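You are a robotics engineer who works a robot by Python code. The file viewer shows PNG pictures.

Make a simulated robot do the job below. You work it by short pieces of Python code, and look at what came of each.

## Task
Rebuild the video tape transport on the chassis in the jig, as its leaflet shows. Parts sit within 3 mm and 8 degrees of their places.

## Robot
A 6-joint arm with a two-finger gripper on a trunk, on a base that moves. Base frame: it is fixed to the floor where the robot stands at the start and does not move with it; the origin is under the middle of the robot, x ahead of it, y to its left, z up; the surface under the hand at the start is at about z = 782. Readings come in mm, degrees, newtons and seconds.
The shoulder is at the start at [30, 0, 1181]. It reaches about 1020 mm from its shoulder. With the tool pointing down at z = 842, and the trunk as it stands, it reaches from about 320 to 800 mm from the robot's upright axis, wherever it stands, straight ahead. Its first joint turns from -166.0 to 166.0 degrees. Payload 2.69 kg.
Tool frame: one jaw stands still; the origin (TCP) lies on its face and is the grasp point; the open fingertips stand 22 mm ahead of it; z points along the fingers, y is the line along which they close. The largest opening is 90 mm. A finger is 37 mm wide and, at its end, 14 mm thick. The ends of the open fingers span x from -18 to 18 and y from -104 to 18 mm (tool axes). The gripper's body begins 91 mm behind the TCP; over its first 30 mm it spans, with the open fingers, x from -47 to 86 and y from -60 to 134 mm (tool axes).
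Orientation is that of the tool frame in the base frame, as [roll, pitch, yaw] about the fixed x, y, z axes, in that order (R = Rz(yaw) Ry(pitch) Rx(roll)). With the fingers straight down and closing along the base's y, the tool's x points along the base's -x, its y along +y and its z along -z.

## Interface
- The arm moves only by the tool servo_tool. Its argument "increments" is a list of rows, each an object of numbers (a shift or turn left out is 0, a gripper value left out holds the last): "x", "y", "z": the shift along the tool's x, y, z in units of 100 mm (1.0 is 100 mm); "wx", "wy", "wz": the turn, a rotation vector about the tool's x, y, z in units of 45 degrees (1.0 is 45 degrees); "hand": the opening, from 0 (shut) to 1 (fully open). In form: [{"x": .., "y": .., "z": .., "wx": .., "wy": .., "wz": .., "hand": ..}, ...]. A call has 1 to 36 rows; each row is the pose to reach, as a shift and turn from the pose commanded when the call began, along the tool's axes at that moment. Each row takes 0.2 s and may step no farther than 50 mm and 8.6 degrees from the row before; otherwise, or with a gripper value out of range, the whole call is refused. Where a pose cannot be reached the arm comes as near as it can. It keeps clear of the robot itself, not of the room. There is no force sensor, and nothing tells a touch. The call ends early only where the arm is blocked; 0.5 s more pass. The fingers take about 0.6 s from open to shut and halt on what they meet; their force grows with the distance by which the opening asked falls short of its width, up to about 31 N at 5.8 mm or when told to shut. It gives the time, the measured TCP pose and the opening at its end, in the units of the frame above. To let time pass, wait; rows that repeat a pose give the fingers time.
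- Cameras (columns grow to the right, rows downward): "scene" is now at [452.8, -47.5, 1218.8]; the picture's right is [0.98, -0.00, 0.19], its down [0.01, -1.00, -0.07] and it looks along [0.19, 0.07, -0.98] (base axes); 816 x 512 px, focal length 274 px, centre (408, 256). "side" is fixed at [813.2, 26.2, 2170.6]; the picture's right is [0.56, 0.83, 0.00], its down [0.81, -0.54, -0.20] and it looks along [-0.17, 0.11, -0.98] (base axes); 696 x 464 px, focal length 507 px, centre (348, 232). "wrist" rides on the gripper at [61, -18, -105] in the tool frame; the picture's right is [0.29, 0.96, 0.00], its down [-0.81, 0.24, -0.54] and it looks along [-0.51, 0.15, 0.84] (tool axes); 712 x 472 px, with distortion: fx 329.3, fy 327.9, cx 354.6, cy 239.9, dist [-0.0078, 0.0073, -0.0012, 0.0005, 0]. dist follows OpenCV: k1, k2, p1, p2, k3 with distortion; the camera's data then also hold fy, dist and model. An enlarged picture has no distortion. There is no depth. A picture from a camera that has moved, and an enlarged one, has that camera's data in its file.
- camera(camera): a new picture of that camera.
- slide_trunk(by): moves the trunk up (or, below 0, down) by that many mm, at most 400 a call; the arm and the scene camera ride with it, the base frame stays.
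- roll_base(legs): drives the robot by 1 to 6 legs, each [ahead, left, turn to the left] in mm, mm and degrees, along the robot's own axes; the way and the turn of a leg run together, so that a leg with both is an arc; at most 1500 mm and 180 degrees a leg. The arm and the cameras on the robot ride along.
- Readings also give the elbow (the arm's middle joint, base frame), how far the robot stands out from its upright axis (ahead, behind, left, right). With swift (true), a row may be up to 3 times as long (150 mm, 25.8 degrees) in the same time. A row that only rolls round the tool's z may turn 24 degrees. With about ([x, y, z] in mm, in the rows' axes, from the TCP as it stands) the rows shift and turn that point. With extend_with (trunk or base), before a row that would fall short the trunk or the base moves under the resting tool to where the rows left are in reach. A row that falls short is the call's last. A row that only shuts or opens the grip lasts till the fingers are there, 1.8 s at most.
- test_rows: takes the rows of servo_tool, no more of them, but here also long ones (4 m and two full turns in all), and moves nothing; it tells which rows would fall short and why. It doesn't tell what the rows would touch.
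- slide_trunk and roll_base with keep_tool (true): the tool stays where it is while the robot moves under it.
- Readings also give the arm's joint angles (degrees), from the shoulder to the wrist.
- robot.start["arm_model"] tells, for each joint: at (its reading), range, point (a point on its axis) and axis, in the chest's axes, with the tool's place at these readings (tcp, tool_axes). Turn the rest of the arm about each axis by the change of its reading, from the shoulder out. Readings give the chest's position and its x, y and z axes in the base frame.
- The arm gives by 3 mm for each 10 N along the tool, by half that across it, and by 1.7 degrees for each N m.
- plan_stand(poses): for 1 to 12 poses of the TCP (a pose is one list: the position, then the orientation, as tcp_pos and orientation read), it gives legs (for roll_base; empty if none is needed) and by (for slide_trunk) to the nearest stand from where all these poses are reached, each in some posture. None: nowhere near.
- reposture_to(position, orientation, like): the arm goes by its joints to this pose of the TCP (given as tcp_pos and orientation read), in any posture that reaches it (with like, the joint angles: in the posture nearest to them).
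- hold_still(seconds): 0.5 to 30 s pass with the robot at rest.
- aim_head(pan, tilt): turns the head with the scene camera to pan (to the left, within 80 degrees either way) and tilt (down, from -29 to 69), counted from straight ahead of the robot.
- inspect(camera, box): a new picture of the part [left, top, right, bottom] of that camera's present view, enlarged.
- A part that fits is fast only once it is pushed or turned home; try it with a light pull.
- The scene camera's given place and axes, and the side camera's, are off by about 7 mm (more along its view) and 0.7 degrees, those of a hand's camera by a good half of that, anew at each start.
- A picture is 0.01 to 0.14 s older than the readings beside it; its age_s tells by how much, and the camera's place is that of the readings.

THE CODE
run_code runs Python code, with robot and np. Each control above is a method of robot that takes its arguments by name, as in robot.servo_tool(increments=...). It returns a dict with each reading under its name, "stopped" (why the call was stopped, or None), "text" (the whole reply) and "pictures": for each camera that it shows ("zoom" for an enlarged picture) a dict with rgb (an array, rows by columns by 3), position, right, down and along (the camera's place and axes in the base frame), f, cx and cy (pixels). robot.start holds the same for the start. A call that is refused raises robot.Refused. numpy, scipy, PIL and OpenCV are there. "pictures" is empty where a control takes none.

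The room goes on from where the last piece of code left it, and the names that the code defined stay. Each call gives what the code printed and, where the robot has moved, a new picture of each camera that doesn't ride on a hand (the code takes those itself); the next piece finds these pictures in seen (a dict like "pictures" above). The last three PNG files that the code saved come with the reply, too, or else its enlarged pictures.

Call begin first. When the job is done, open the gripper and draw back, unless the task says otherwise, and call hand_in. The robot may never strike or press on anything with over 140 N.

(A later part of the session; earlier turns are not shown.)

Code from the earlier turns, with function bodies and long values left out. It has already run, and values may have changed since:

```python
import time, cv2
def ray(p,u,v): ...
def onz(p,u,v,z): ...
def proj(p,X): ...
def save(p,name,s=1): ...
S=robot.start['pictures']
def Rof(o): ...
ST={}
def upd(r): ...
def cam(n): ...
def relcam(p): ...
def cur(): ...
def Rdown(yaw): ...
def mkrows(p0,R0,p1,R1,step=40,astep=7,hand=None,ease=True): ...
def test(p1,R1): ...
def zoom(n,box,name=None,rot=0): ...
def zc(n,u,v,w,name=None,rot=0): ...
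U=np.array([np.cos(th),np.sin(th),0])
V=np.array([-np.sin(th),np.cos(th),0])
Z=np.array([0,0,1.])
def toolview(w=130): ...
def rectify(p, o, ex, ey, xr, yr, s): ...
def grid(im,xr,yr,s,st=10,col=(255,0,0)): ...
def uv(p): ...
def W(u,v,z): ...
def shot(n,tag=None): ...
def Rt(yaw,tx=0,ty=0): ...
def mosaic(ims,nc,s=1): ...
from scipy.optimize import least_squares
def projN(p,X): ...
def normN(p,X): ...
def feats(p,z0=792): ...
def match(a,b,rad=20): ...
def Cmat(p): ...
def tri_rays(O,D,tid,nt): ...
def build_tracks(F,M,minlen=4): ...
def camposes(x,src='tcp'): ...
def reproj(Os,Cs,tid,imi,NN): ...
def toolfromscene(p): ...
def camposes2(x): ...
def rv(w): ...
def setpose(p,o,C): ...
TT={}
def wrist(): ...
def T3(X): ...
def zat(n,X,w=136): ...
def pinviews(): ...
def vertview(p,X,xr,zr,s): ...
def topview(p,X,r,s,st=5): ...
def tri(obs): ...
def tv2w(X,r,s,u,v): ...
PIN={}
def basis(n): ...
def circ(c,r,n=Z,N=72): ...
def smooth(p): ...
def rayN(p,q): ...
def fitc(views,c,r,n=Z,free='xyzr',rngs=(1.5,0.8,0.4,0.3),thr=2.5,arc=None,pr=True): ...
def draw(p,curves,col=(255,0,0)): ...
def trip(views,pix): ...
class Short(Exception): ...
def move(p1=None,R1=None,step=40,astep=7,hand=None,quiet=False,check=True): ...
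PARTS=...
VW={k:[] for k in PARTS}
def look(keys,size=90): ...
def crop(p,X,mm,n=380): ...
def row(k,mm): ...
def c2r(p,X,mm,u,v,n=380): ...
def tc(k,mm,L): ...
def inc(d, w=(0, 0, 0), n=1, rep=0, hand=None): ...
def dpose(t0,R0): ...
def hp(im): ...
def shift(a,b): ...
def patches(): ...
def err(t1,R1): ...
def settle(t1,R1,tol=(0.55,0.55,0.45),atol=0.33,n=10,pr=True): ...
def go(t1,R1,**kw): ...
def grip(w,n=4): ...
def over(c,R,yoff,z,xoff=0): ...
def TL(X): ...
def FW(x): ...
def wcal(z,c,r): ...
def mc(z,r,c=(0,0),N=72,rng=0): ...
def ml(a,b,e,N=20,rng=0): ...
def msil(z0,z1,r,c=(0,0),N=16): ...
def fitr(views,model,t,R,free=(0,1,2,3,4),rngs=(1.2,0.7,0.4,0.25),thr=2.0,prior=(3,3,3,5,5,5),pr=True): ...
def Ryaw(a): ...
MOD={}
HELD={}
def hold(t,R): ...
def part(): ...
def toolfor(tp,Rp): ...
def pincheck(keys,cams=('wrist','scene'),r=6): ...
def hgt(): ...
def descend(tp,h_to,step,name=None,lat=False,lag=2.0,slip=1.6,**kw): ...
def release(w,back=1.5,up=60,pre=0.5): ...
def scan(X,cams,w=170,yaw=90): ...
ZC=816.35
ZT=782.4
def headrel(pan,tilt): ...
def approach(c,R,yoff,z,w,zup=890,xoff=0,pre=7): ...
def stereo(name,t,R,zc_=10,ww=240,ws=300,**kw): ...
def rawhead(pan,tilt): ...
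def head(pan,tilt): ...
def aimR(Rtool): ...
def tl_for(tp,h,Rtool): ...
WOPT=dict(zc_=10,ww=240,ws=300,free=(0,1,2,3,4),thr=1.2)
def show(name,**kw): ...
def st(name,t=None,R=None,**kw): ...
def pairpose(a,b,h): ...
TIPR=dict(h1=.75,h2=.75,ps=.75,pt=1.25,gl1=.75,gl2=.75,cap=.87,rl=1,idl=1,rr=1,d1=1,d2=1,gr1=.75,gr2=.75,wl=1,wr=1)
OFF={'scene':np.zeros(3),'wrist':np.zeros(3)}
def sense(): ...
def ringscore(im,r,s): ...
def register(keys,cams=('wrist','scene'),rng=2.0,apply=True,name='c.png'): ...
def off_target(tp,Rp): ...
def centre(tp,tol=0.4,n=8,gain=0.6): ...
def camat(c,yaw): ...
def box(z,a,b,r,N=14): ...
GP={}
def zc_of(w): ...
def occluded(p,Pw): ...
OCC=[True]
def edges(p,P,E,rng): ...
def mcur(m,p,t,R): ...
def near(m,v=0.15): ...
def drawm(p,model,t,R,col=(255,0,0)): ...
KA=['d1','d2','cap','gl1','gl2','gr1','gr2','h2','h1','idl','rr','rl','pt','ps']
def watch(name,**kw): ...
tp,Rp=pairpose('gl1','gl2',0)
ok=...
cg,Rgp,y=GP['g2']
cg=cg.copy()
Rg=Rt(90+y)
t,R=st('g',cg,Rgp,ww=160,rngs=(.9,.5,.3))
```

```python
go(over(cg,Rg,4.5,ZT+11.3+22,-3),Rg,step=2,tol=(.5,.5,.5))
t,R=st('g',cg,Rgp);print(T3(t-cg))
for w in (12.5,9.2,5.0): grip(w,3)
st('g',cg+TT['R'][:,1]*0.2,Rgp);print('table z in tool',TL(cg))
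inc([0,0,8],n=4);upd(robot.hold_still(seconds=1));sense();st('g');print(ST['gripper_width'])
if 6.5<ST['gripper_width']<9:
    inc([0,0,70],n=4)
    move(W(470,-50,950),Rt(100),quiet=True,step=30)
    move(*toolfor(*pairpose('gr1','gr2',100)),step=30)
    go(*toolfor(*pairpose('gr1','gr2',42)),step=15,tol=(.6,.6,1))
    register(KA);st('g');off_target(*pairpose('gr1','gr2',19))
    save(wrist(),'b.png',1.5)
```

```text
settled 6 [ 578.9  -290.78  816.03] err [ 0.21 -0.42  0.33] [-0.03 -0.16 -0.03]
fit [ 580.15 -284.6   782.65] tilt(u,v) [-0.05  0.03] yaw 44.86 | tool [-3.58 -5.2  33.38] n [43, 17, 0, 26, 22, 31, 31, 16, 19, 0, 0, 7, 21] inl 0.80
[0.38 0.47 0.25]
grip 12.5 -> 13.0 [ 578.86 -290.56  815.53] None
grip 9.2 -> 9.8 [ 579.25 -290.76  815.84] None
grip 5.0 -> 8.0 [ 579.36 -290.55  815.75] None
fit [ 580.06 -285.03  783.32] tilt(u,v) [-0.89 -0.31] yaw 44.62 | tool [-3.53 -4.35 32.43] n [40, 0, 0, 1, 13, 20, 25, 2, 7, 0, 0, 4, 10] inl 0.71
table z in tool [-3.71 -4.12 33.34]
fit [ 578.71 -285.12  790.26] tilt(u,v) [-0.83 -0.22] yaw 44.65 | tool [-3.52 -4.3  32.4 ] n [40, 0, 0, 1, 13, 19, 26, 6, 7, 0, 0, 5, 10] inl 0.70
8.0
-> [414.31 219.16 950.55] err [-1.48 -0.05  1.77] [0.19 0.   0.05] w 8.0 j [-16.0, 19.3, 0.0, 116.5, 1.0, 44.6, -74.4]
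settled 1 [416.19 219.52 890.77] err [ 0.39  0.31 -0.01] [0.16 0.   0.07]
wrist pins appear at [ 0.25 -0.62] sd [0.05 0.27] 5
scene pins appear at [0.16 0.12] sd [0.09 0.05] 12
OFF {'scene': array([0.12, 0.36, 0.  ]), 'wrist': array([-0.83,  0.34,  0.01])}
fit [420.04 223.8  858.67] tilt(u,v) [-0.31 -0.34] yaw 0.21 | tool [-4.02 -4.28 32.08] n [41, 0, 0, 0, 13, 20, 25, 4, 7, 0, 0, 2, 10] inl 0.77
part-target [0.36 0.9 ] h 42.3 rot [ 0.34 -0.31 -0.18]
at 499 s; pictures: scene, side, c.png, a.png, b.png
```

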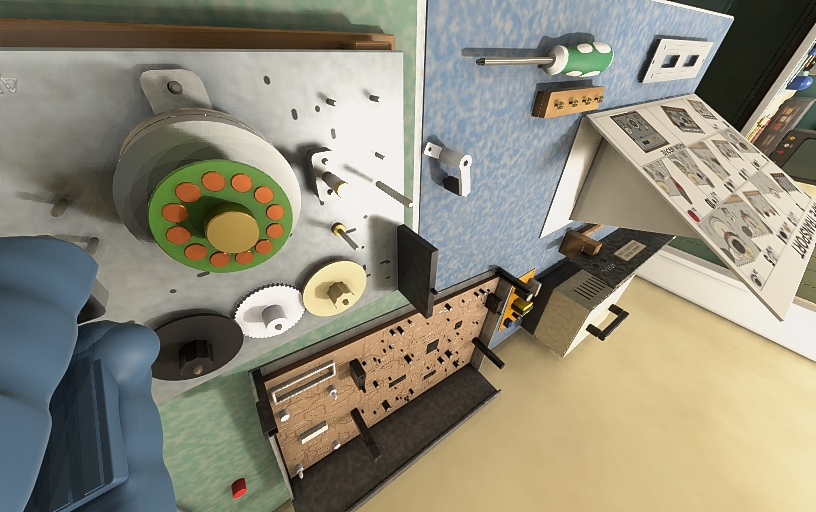

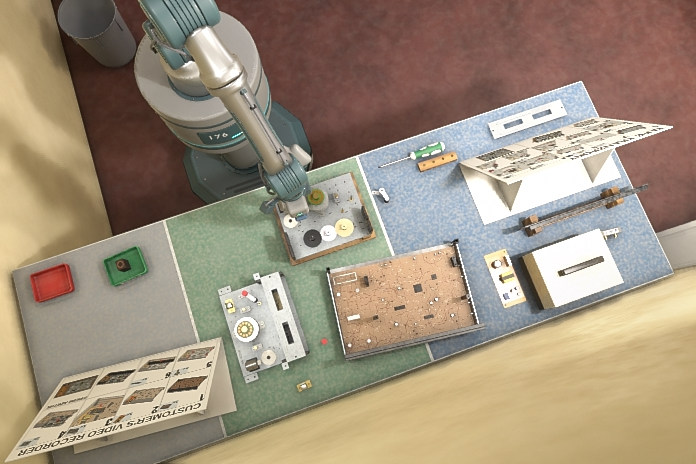

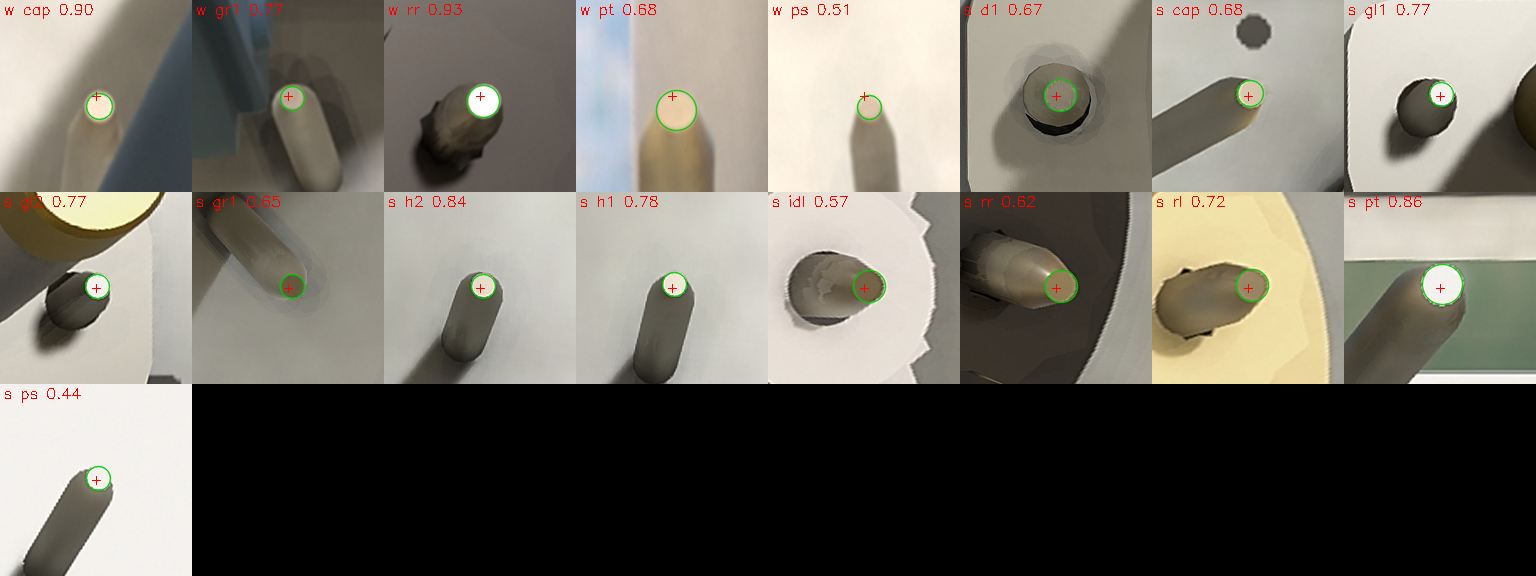

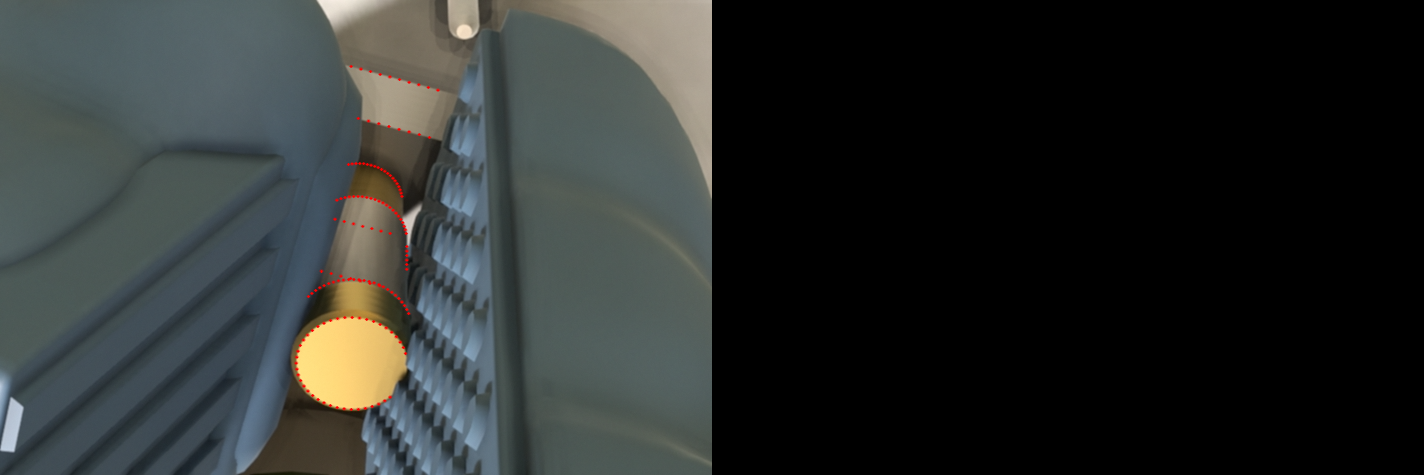

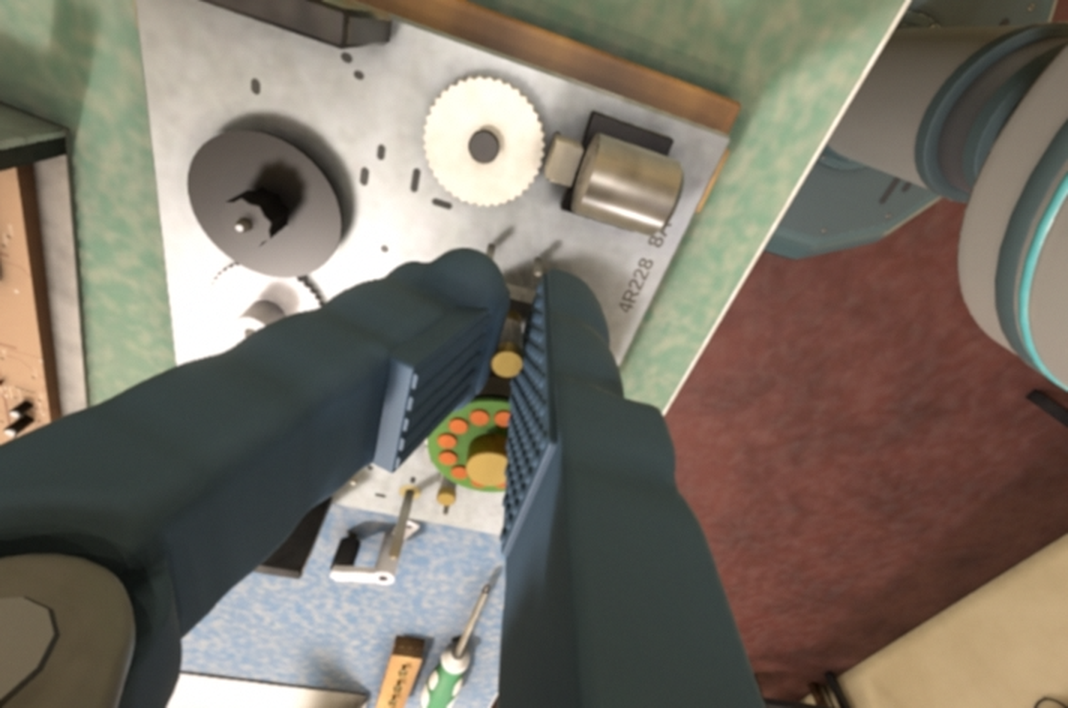

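```python
def register(keys,cams=('wrist','scene'),rng=2.0,name='c.png',win=9):
    sense();s=16;r=6;ims=[]
    for c in cams:
        base=TT['scene'] if c=='scene' else setpose(dict(S['wrist']),TT['wo'],TT['wC']);L=[];o=base['position']
        for k in keys:
            X=PIN[k];q=proj(base,X)
            if (X-o)@base['along']<10 or not(8<q[0]<base['rgb'].shape[1]-8 and 8<q[1]<base['rgb'].shape[0]-8): continue
            im=topview(zat(c,X,136),X,r,s,0)[:2*s*r,:2*s*r].copy();n=int(rng*s);sc=ringscore(im,TIPR[k],s)[s*r-n:s*r+n+1,s*r-n:s*r+n+1];L.append((k,im,sc))
        if not L: continue
        tot=sum(cv2.GaussianBlur(np.maximum(sc,0)**2,(0,0),3) for k,im,sc in L);j,i=np.unravel_index(tot.argmax(),tot.shape);ds=[];A=[];wt=[]
        for k,im,sc in L:
            m=np.full_like(sc,-1);sl=np.s_[max(j-win,0):j+win+1,max(i-win,0):i+win+1];m[sl]=sc[sl];jj,ii=np.unravel_index(m.argmax(),m.shape)
            if m.max()>0.42:
                ds+=[(ii-n)/s,-(jj-n)/s];v=T3(PIN[k]-o);A+=[[-1,0,v[0]/v[2]],[0,-1,v[1]/v[2]]];wt+=[min(1,130/np.linalg.norm(v))**2]*2
                cv2.circle(im,(s*r+ii-n,s*r+jj-n),int(TIPR[k]*s),(0,200,0),1,cv2.LINE_AA)
                cv2.drawMarker(im,(s*r,s*r),(255,0,0),0,8,1);cv2.putText(im,'%s %s %.2f'%(c[0],k,m.max()),(3,14),0,0.5,(255,0,0),1);ims.append(im)
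        if ds:
            A=np.array(A);ds=np.array(ds);wt=np.array(wt)
            s_=least_squares(lambda d:np.r_[(A@d-ds)*wt,d[2]*0.1],np.r_[-np.median(ds.reshape(-1,2),0),0],loss='soft_l1',f_scale=0.1)
            print(c,'camera shift',s_.x,'res',np.std(A@s_.x-ds).round(2),len(ds)//2);OFF[c]=OFF[c]+TT['R'].T@W(*s_.x)
    sense();print('OFF',OFF)
    if ims: save(mosaic(ims,8),name)
register(KA);st('g');off_target(*pairpose('gr1','gr2',19))
go(*toolfor(*pairpose('gr1','gr2',18)),step=8,tol=(.6,.6,1))
register(KA);st('g');off_target(*pairpose('gr1','gr2',19))
```

```text
wrist camera shift [-0.02 -0.59  0.45] res 0.09 5
scene camera shift [ 0.02  0.   -0.09] res 0.06 12
OFF {'scene': array([0.12, 0.34, 0.09]), 'wrist': array([-0.24,  0.38, -0.45])}
fit [420.04 223.08 859.45] tilt(u,v) [-0.27 -0.46] yaw 0.09 | tool [-3.3  -4.26 31.3 ] n [41, 0, 0, 7, 11, 21, 25, 6, 7, 0, 0, 1, 10] inl 0.75
part-target [0.36 0.17] h 43.1 rot [ 0.46 -0.27 -0.3 ]
settled 0 [416.24 219.35 866.22] err [ 0.25 -0.23  0.51] [-0.08 -0.22 -0.29]
wrist camera shift [-0.08  0.19  0.06] res 0.09 5
scene camera shift [-0.01  0.1   0.01] res 0.06 10
OFF {'scene': array([0.03, 0.35, 0.07]), 'wrist': array([-0.43,  0.46, -0.51])}
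fit [419.61 222.96 834.6 ] tilt(u,v) [0.36 0.1 ] yaw 0.75 | tool [-3.65 -3.82 31.56] n [41, 0, 0, 1, 17, 21, 25, 5, 7, 0, 0, 5, 10] inl 0.72
part-target [-0.07  0.06] h 18.3 rot [-0.1   0.36  0.36]
at 500 s; pictures: scene, side, c.png, a.png
```

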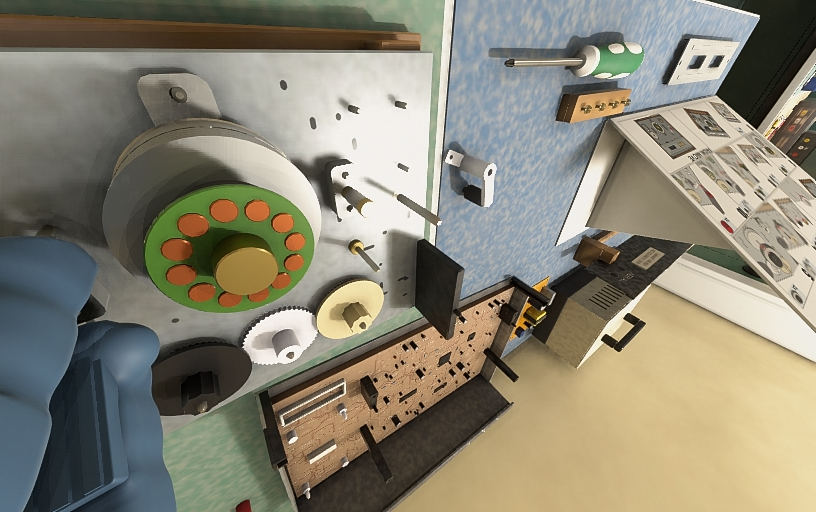

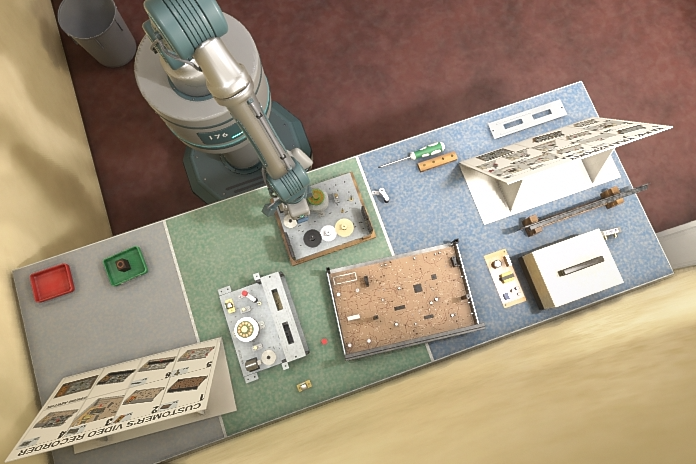

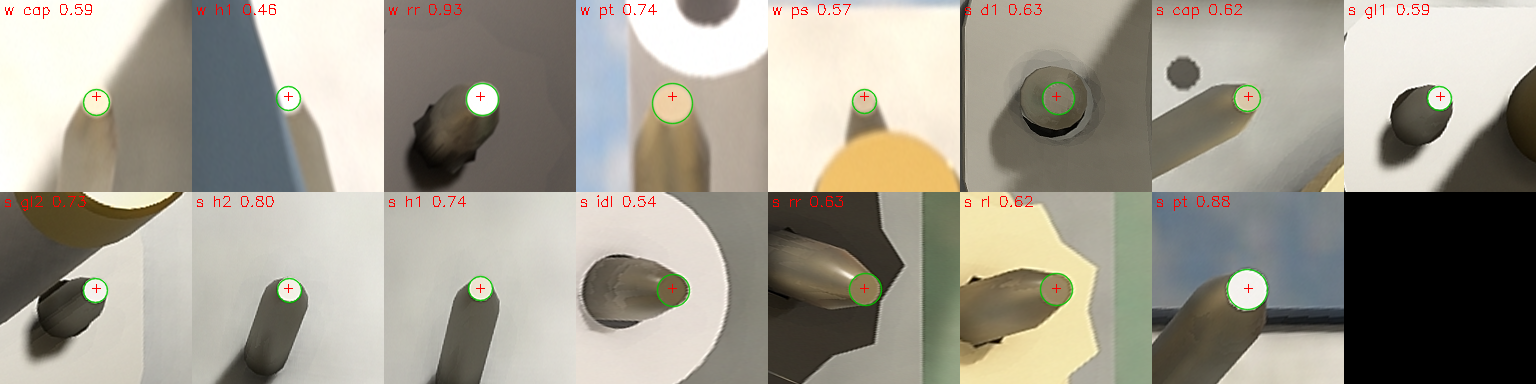

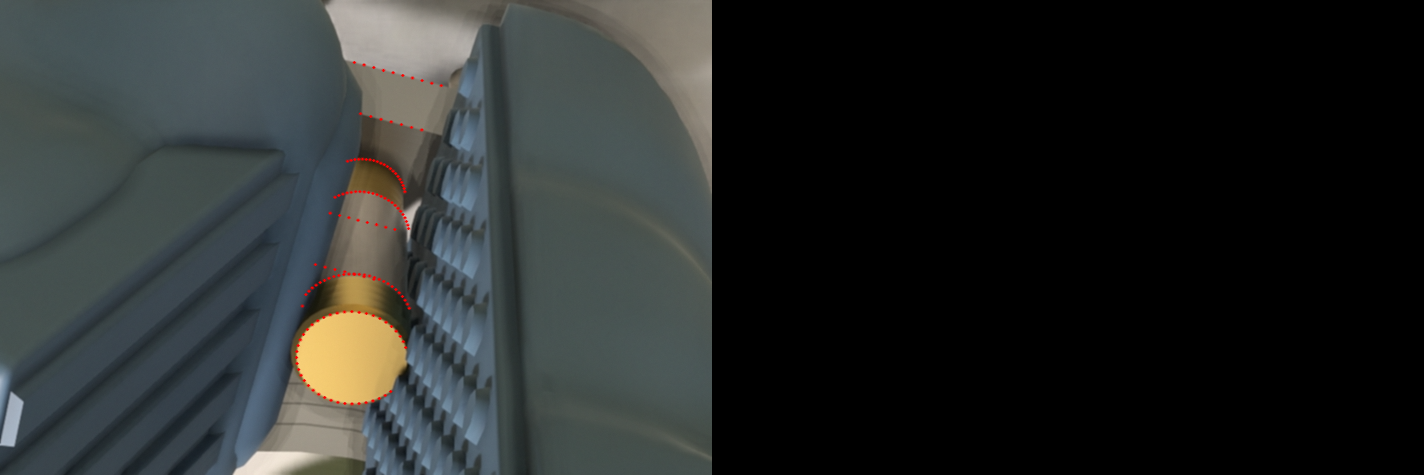

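```python
HELD['t']=HELD['t']+np.array([-0.43,0.08,0.9])
tp,Rp=pairpose('gr1','gr2',0)
descend(tp,15,3,None,lat=True);centre(tp,0.35)
ok=descend(tp,9,1.1,'g',lag=1.9,slip=1.8)
if ok: ok=descend(tp,3.0,1.5,'g',lag=2.2,slip=1.8)
show('g')
```

```text
h 14.8 lat -0.51 0.59 lag -0.2 w 8.0
centred 7 [ 0.25 -0.12] h 14.6
h 13.9 lat 0.18 -0.35 lag 0.4 w 8.0 inhand [ 0.13 -0.17  0.26] tilt [0.17 0.38]
h 12.3 lat 0.13 -0.61 lag -0.1 w 8.0 inhand [ 0.04 -0.24  0.8 ] tilt [ 0.46 -0.17]
h 10.7 lat -0.02 -0.06 lag -0.5 w 8.0 inhand [ 0.   -0.09  0.47] tilt [ 0.49 -0.04]
h 9.5 lat 0.03 -0.36 lag -0.7 w 8.0 inhand [-0.01 -0.22  0.8 ] tilt [ 0.55 -0.2 ]
h 9.5 lat 0.02 -0.36 lag 0.5 w 8.0 inhand [ 0.04 -0.19  0.73] tilt [ 0.44 -0.16]
h 7.8 lat 0.38 0.03 lag -0.3 w 8.0 inhand [-0.08 -0.19  0.73] tilt [ 0.72 -0.17]
h 6.3 lat 0.39 0.31 lag -0.6 w 8.0 inhand [-0.04 -0.24  0.86] tilt [ 0.67 -0.18]
h 5.0 lat 0.28 -0.01 lag -0.6 w 8.0 inhand [-0.02 -0.27  0.92] tilt [ 0.64 -0.22]
h 3.6 lat 0.06 -0.36 lag -0.6 w 8.0 inhand [-0.02 -0.26  0.9 ] tilt [ 0.65 -0.23]
h 2.2 lat -0.04 -0.33 lag -0.8 w 8.0 inhand [-0.06 -0.15  0.69] tilt [ 0.66 -0.2 ]
at 508 s; pictures: scene, side, a.png
```

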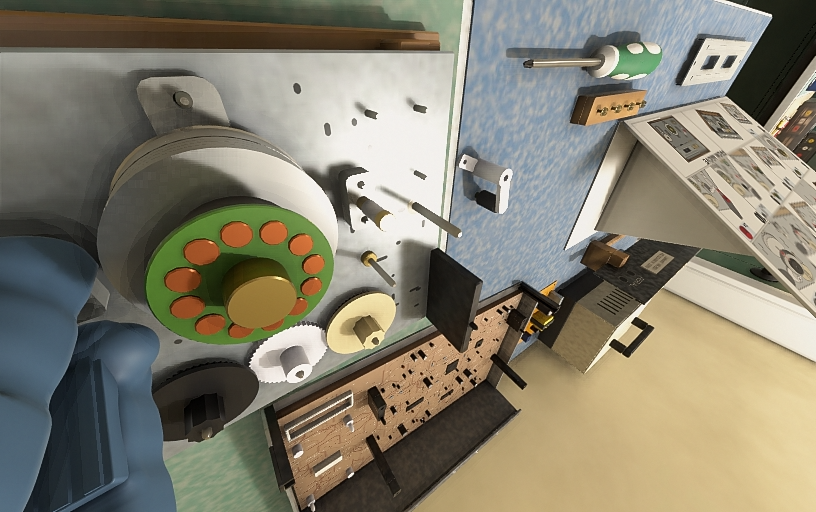

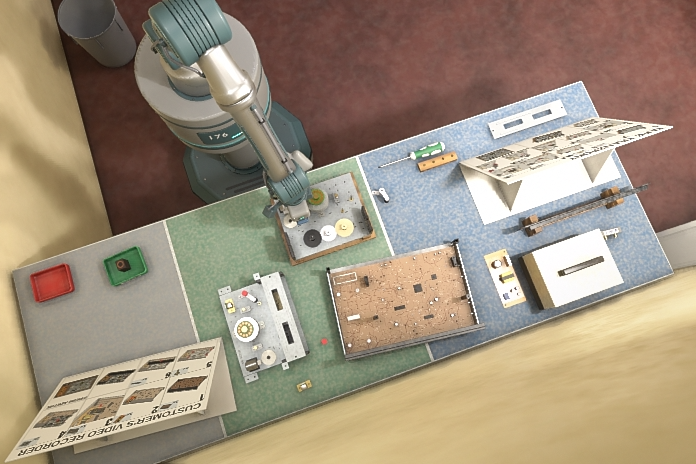

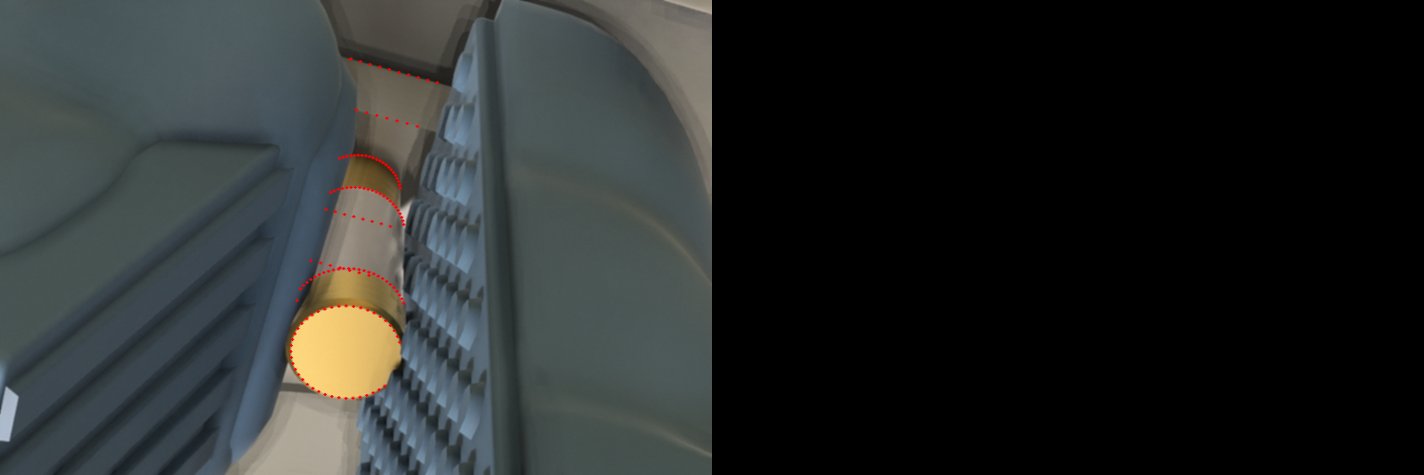

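```python
grip(14);inc(TT['R'][:,1]*1.2+Z*1.0)
inc(Z*12,n=2);inc(Z*30,n=2)
t,R=st('g',tp,Rp,prior=(3,3,3,5,5,5),rngs=(1.2,.8,.5,.3),ws=200);print('h',t[2]-ZC)
inc(Z*90,n=3)
head(0,0);OFF['scene']=np.zeros(3)
move(W(560,130,1020),Rt(0))
move(W(700,110,1000),Rt(-90));upd(robot.hold_still(seconds=0.5));a=sense()
save(grid(rectify(a,[0,0,ZT+3],U,-V,(540,960),(-320,120),2),(540,960),(-320,120),2,50),'b.png')
```

```text
grip 14 -> 13.8 [416.63 218.24 851.36] None
fit [420.1  222.86 816.54] tilt(u,v) [-0.08  0.03] yaw 0.46 | tool [-3.76 -6.37 78.07] n [45, 16, 18, 25, 23, 29, 31, 16, 28, 11, 1, 8, 23, 0, 23, 20, 16, 31, 28, 14, 28, 0, 13, 13, 21, 12] inl 0.71
h 0.19248367257637256
head [0.0, 0.1] tool jump [-0.53  0.24 -0.53] [-0.    0.13  0.05]
-> [ 560.76  131.39 1018.88] err [ 0.76  1.39 -1.12] [-0.3   0.39  0.01] w 13.8 j [-3.9, 29.7, 0.0, 87.4, -0.3, 63.1, 5.0]
-> [ 700.74  110.02 1000.9 ] err [0.74 0.02 0.9 ] [0.32 0.01 0.32] w 13.8 j [-1.1, 52.8, 0.0, 48.2, 0.3, 78.7, 91.7]
at 521 s; pictures: scene, side, a.png, b.png
```

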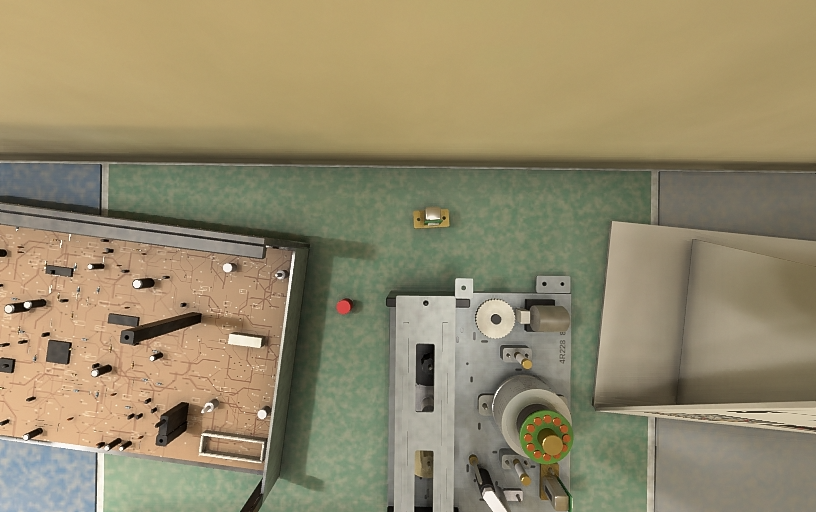

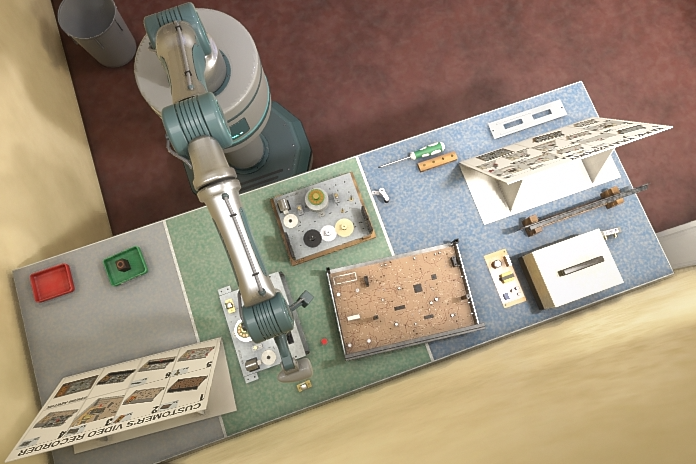

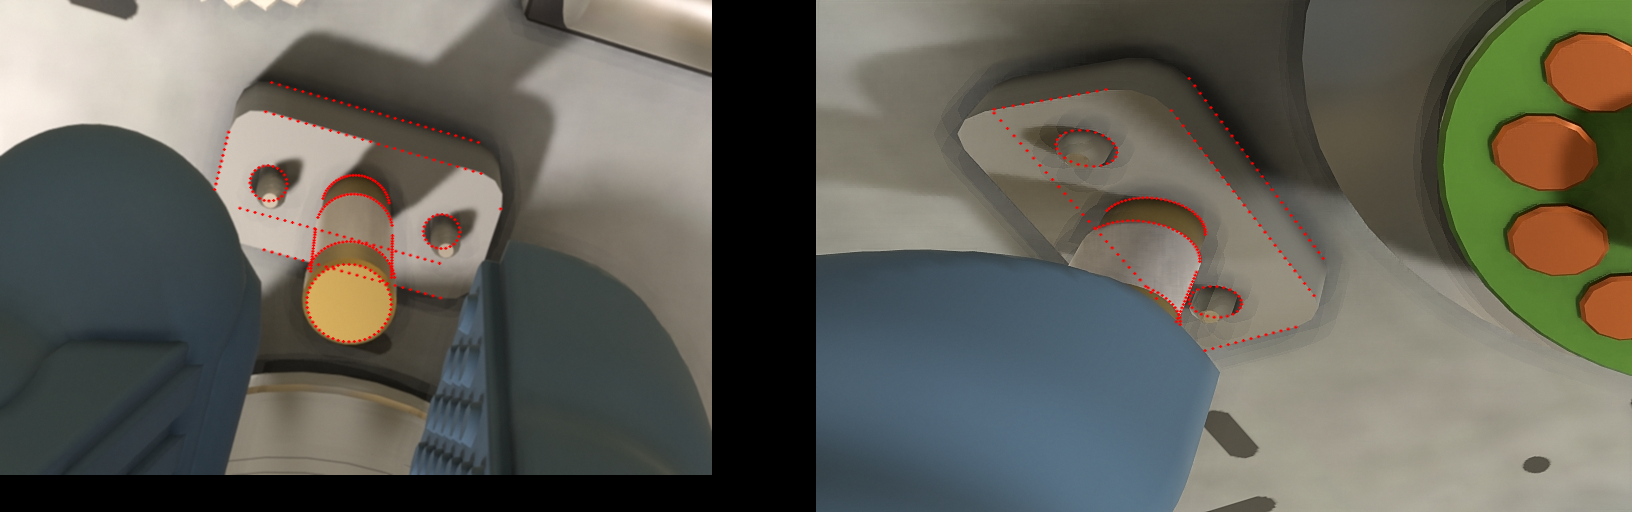

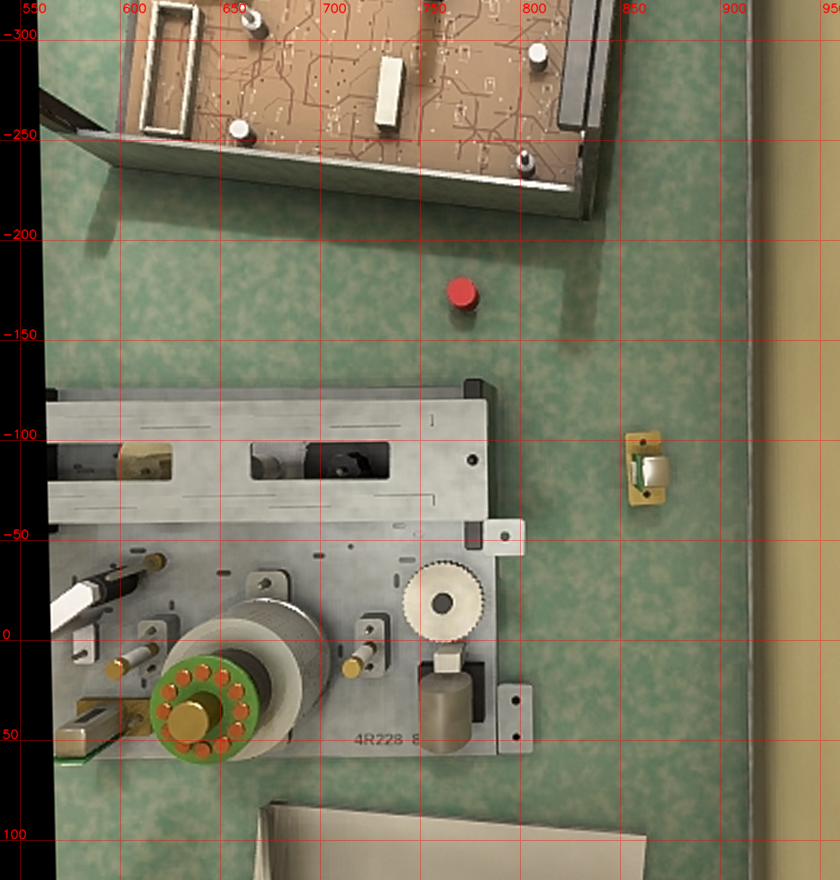

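```python
PARTS.update(ah=(862,86,795),cp=(773,172,790));VW['ah']=[];VW['cp']=[];WIDE=[]
look(['ah','cp'],50);WIDE.append(TT['scene'])
move(W(660,40,940),Rt(-80));look(['ah','cp'],50);WIDE.append(TT['scene'])
move(W(690,190,950),Rt(-90));look(['ah','cp'],50);WIDE.append(TT['scene'])
save(mosaic(row('ah',60)[:3]+row('cp',36)[:3],3,1.35),'a.png')
save(mosaic(WIDE[1:],2),'b.png')
```

```text
-> [659.53  40.02 941.17] err [-0.47  0.02  1.17] [-0.05 -0.22 -0.3 ] w 13.8 j [4.5, 47.5, 0.0, 67.8, -0.1, 64.2, 76.8]
-> [690.73 191.52 947.94] err [ 0.73  1.52 -2.06] [0.14 0.23 0.16] w 13.8 j [-7.7, 54.2, 0.0, 53.6, 0.1, 72.1, 98.4]
at 527 s; pictures: scene, side, a.png, b.png
```

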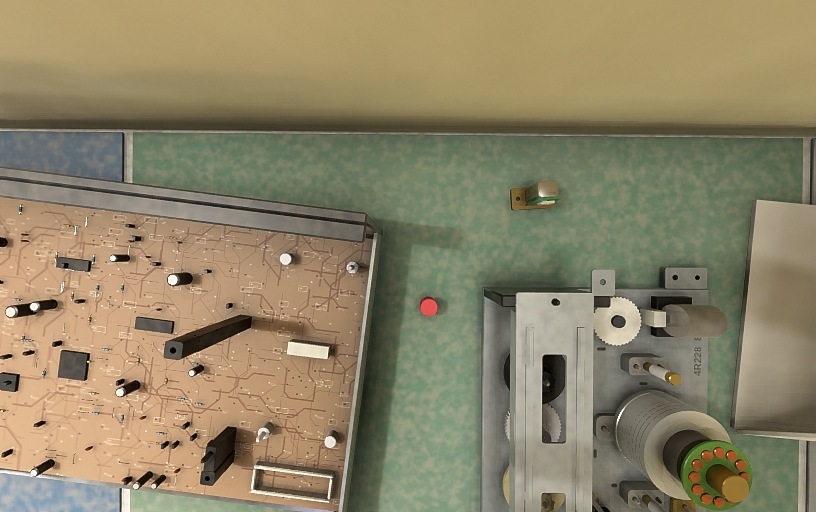

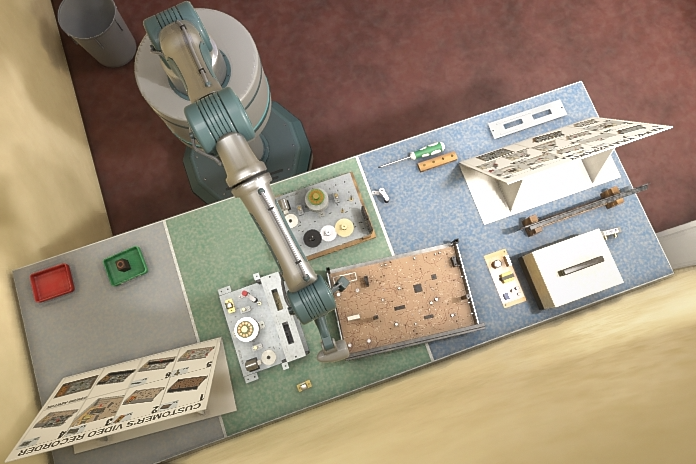

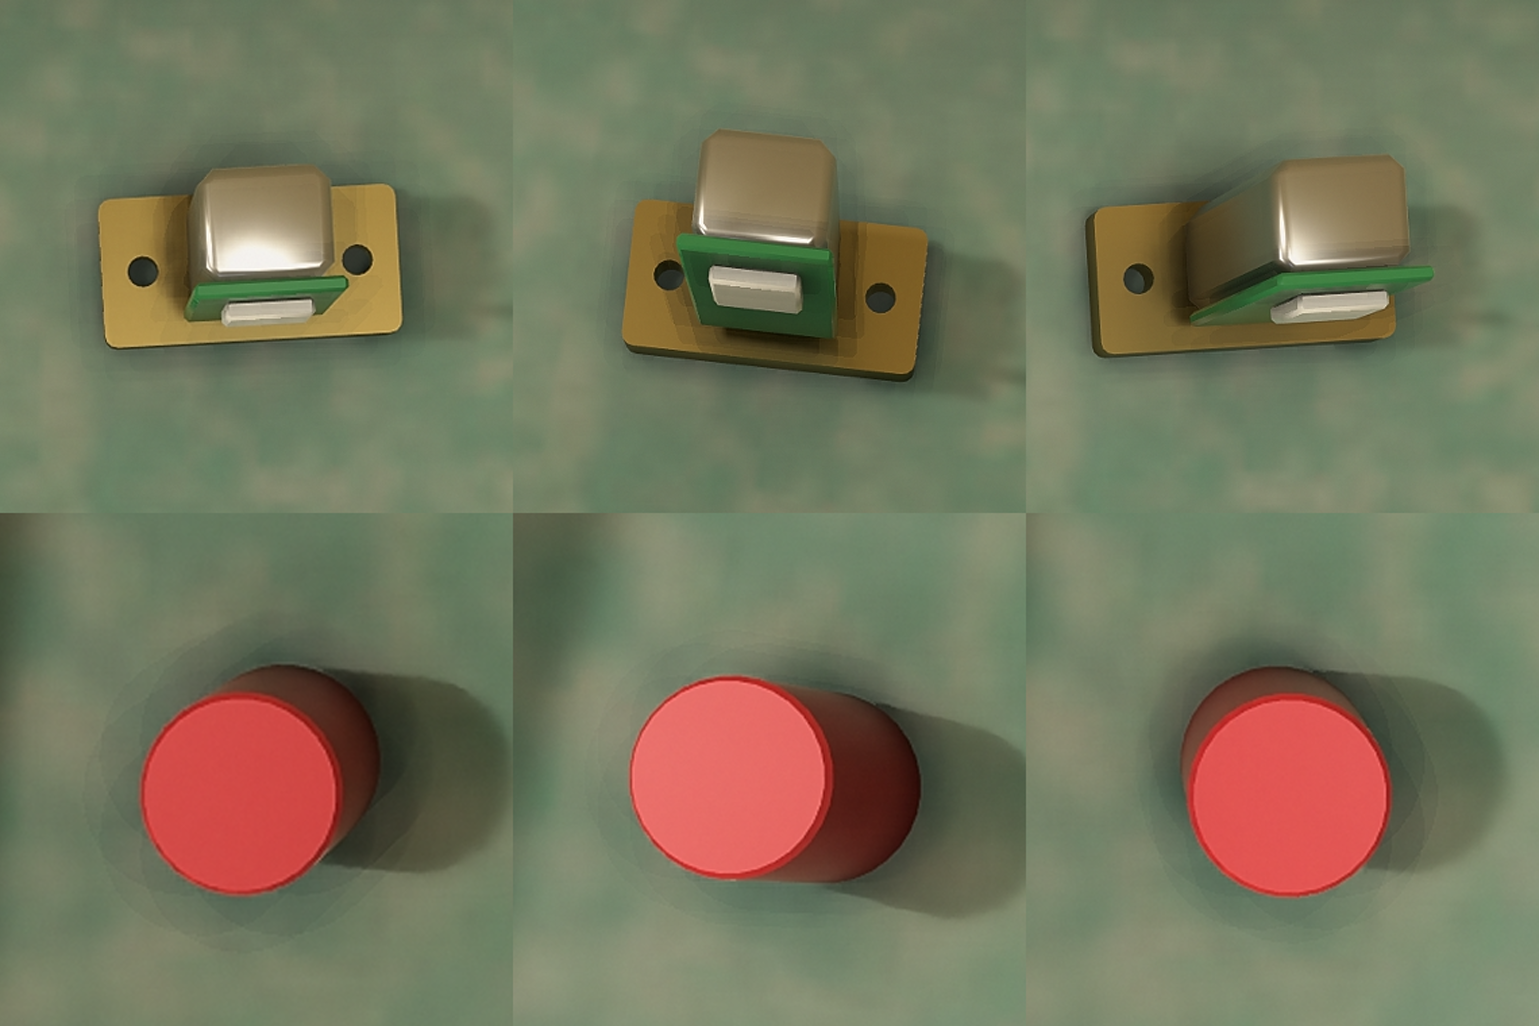

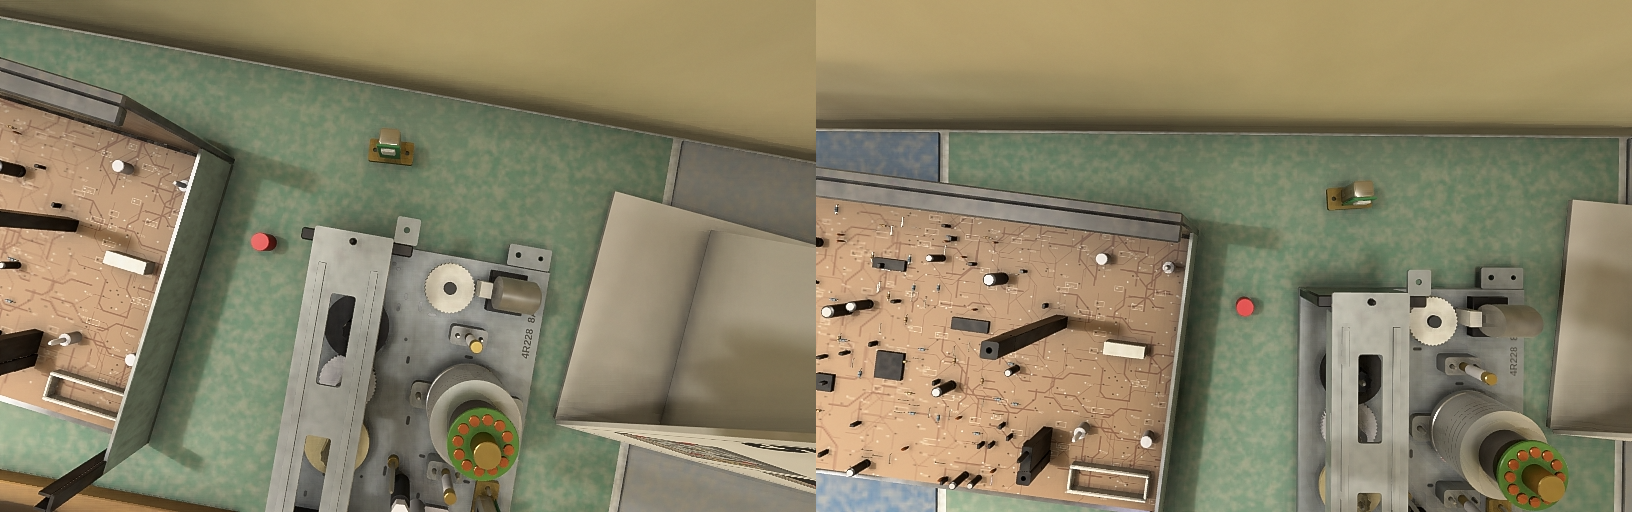

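```python
OCC[0]=False
def tc2(k,mm,L): return tc(k,mm,[None if q is None else (q[0]/1.35,q[1]/1.35) for q in L])
print('holes');ha=fitc(VW['ah'],tc2('ah',60,[(143,271),(668,275),(1138,279)]),1.84,rngs=(.4,.3));hb=fitc(VW['ah'][:2],tc2('ah',60,[(357,260),(880,298),None]),1.84,rngs=(.4,.3))
d=T3(ha[0]-hb[0]);ya=np.degrees(np.arctan2(d[1],d[0]))-90;ca=(ha[0]+hb[0])/2;ca[2]=ZT;Ra=Ryaw(ya);print(T3(ca),ya,np.linalg.norm(d))
for n,L in dict(pcbL=[(197,282),(679,234),(1283,274)],pcbR=[(347,277),(832,249),(1432,266)],topL=[(212,169),(720,129),(1289,160)],topR=[(317,165),(823,139),(1392,155)],connL=[(229,301),(710,266),(1300,294)],connR=[(312,299),(798,275),(1386,291)],pcbbot=[(186,320),(699,324),(1192,324)]).items():
    X=tc2('ah',60,L);print('   ',n,Ra.T@(X-ca))
print('cap');ct=fitc(VW['cp'],tc2('cp',36,[(241,794),(729,776),(1290,796)]),6.6,rngs=(.25,.2));fitc(VW['cp'],ct[0]-0.5*Z,7.05,rngs=(.2,.15))
print('case back panel corner, side wall, post, transport wall, leaflet')
trip(WIDE,[(264,239),(124,95),(366,213)]);trip(WIDE,[(294,250),(198,154),(373,234)]);trip(WIDE[::2],[(128,337),(173,350)]);trip(WIDE,[(426,303),(353,241),(555,302)])
trip(WIDE,[(595,408),(556,420),(732,429)])
OCC[0]=True
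```

```text
holes
pt [861.29  99.02 785.38] [0.13 0.07 0.09]
circle [861.34  99.04 785.36] d 3.69 tilt [0. 0.] n [72, 72, 72] inl 1.00
pt [863.13  73.07 785.39] [0.02 0.02]
circle [863.25  73.1  785.29] d 3.69 tilt [0. 0.] n [72, 72] inl 1.00
[862.3   86.07 782.4 ] 4.21650451301592 26.006959161925874
pt [856.5   93.79 811.42] [0.25 0.19 0.12]
    pcbL [-5.22  8.13 29.02]
pt [857.65  77.36 811.08] [0.06 0.13 0.11]
    pcbR [-5.28 -8.34 28.68]
pt [869.54  92.05 808.76] [0.2  0.1  0.12]
    topL [ 7.66  5.43 26.36]
pt [870.26  80.65 808.83] [0.08 0.1  0.13]
    topR [ 7.54 -5.98 26.43]
pt [854.93  90.26 808.18] [0.29 0.3  0.02]
    connL [-7.04  4.72 25.78]
pt [855.46  80.81 808.14] [0.04 0.02 0.06]
    connR [-7.21 -4.74 25.74]
pt [855.13  93.76 788.48] [0.07 0.14 0.1 ]
    pcbbot [-6.58  8.2   6.08]
cap
pt [772.23 171.84 795.29] [0.05 0.03 0.07]
circle [772.21 171.91 795.35] d 13.18 tilt [0. 0.] n [46, 69, 56] inl 0.97
circle [772.2  171.92 794.91] d 13.97 tilt [0. 0.] n [67, 64, 67] inl 0.95
case back panel corner, side wall, post, transport wall, leaflet
pt [834.67 211.06 870.4 ] [0.68 0.37 0.38]
pt [827.27 214.58 814.17] [0.79 1.71 1.25]
pt [758.2  321.68 856.85] [0.15 0.15]
pt [784.46  93.32 834.18] [0.16 0.12 0.15]
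pt [670.02 -86.63 779.98] [0.4  0.41 0.11]
at 527 s; pictures: none, as the robot has not moved
```

```python
move(W(600,150,1020),Rt(-45),quiet=True);move(W(450,160,1020),Rt(0))
r=upd(robot.roll_base(legs=[[72,20,0]]));print(r['text']);print(uv(ST['robot x, y, heading']))
sense();register(KA,cams=('scene',),rng=4)
def Rtilt(yaw,beta): return Rt(yaw)@rv([0,-beta,0])
print(T3(Rtilt(0,15)[:,2]))
```

```text
-> [ 450.81  160.26 1021.07] err [0.81 0.26 1.07] [-0.15  0.29  0.03] w 13.8 j [-8.4, 16.0, 0.0, 108.5, -0.1, 55.6, 9.3]
t: 531.5
tcp_pos: [548.8, 43.5, 1020.2]
orientation: [-180.0, -0.3, 165.5]
gripper_width: 13.8
joint angles: [-8.4, 16.0, 0.0, 108.5, -0.1, 55.5, 9.3]
elbow: [220.0, 75.9, 1444.2]
trunk travel left (down, up): [-130.0, 410.0]
robot x, y, heading: [38.5, 98.1, -13.8]
stands out: [561.0, 270.0, 270.0, 270.0]
chest position: [42.8, 96.1, 1061.0]
chest axes: [[0.9713, -0.2378, -0.003], [0.2378, 0.9713, -0.0004], [0.003, -0.0003, 1.0]]
head pan, tilt: [0.0, 0.1]
[ 12.35 104.66]
scene camera shift [-0.02 -0.   -0.02] res 0.04 11
OFF {'scene': array([ 0.02, -0.  ,  0.02]), 'wrist': array([-0.43,  0.46, -0.51])}
[ 0.26  0.   -0.97]
at 532 s; pictures: scene, side, c.png
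```

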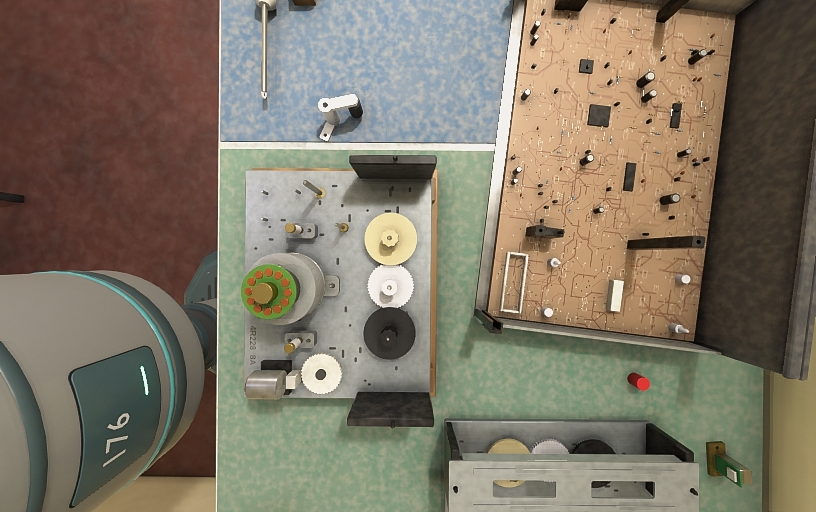

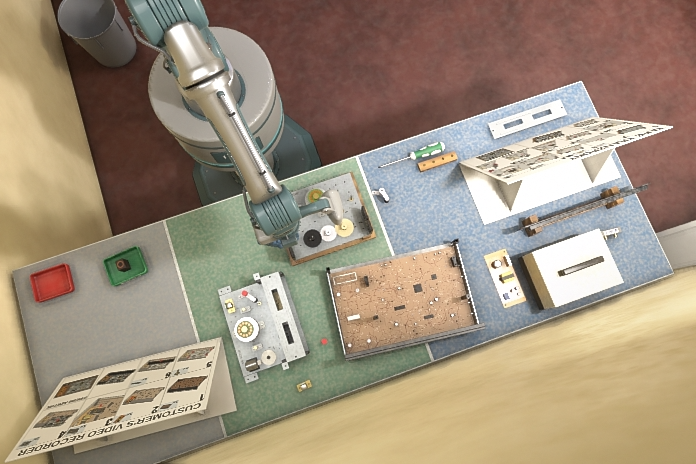

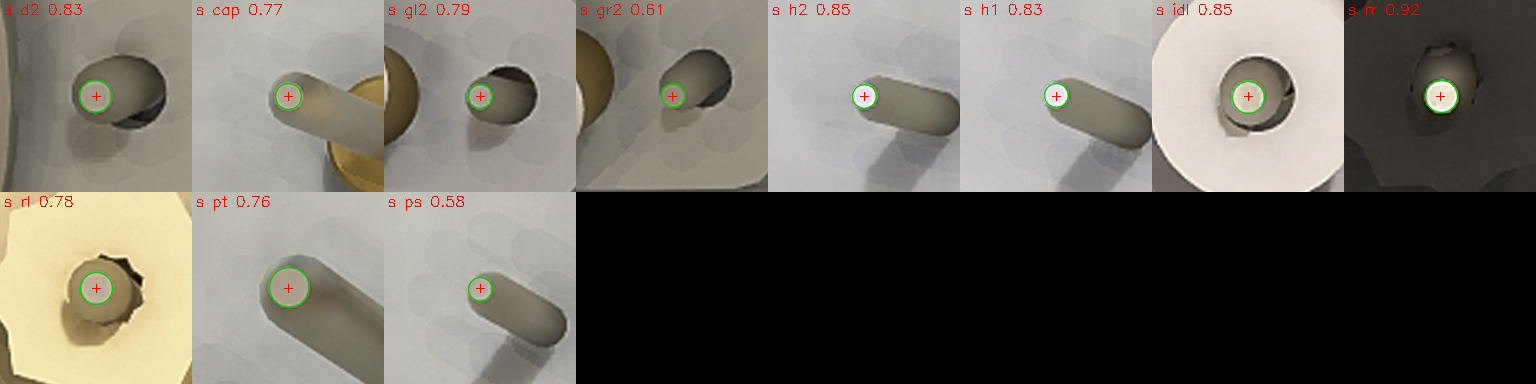

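```python
head(75,0);OFF['wrist']=np.array([0.0,1.2,0.]);OFF['scene']=np.zeros(3)
grip(24)
Rg=Rtilt(ya,15)
def tg_ah(yoff,back=0): return ca+Ra@np.array([-0.3,yoff,30.7])-Rg[:,2]*back
move(tg_ah(10,200),Rg,step=30)
move(tg_ah(10,100),Rg,step=20)
test(tg_ah(10,0),Rg)
go(tg_ah(9.7,50),Rg,step=15,tol=(.8,.8,1))
save(wrist(),'a.png',1.5)
z=zc('side',300,360,170);save(z,'b.png',1.5)
```

```text
head [75.0, 0.1] tool jump [ 0. -0. -0.] [-0.  0. -0.]
grip 24 -> 23.5 [ 520.68  182.21 1020.48] None
-> [ 811.88   92.49 1006.71] err [2.24 0.28 0.42] [ 0.11 -0.1  -0.01] w 23.5 j [2.3, 48.3, 0.0, 57.1, 1.9, 59.2, -6.3]
-> [835.46  93.54 910.05] err [ 0.01 -0.58  0.35] [ 0.13 -0.09 -0.02] w 23.5 j [2.2, 57.3, 0.0, 54.7, 2.0, 52.6, -6.4]
every row is in reach
settled 0 [847.83  94.59 862.03] err [-0.55 -0.18  0.63] [-0.2   0.16  0.01]
at 541 s; pictures: scene, side, a.png, b.png
```

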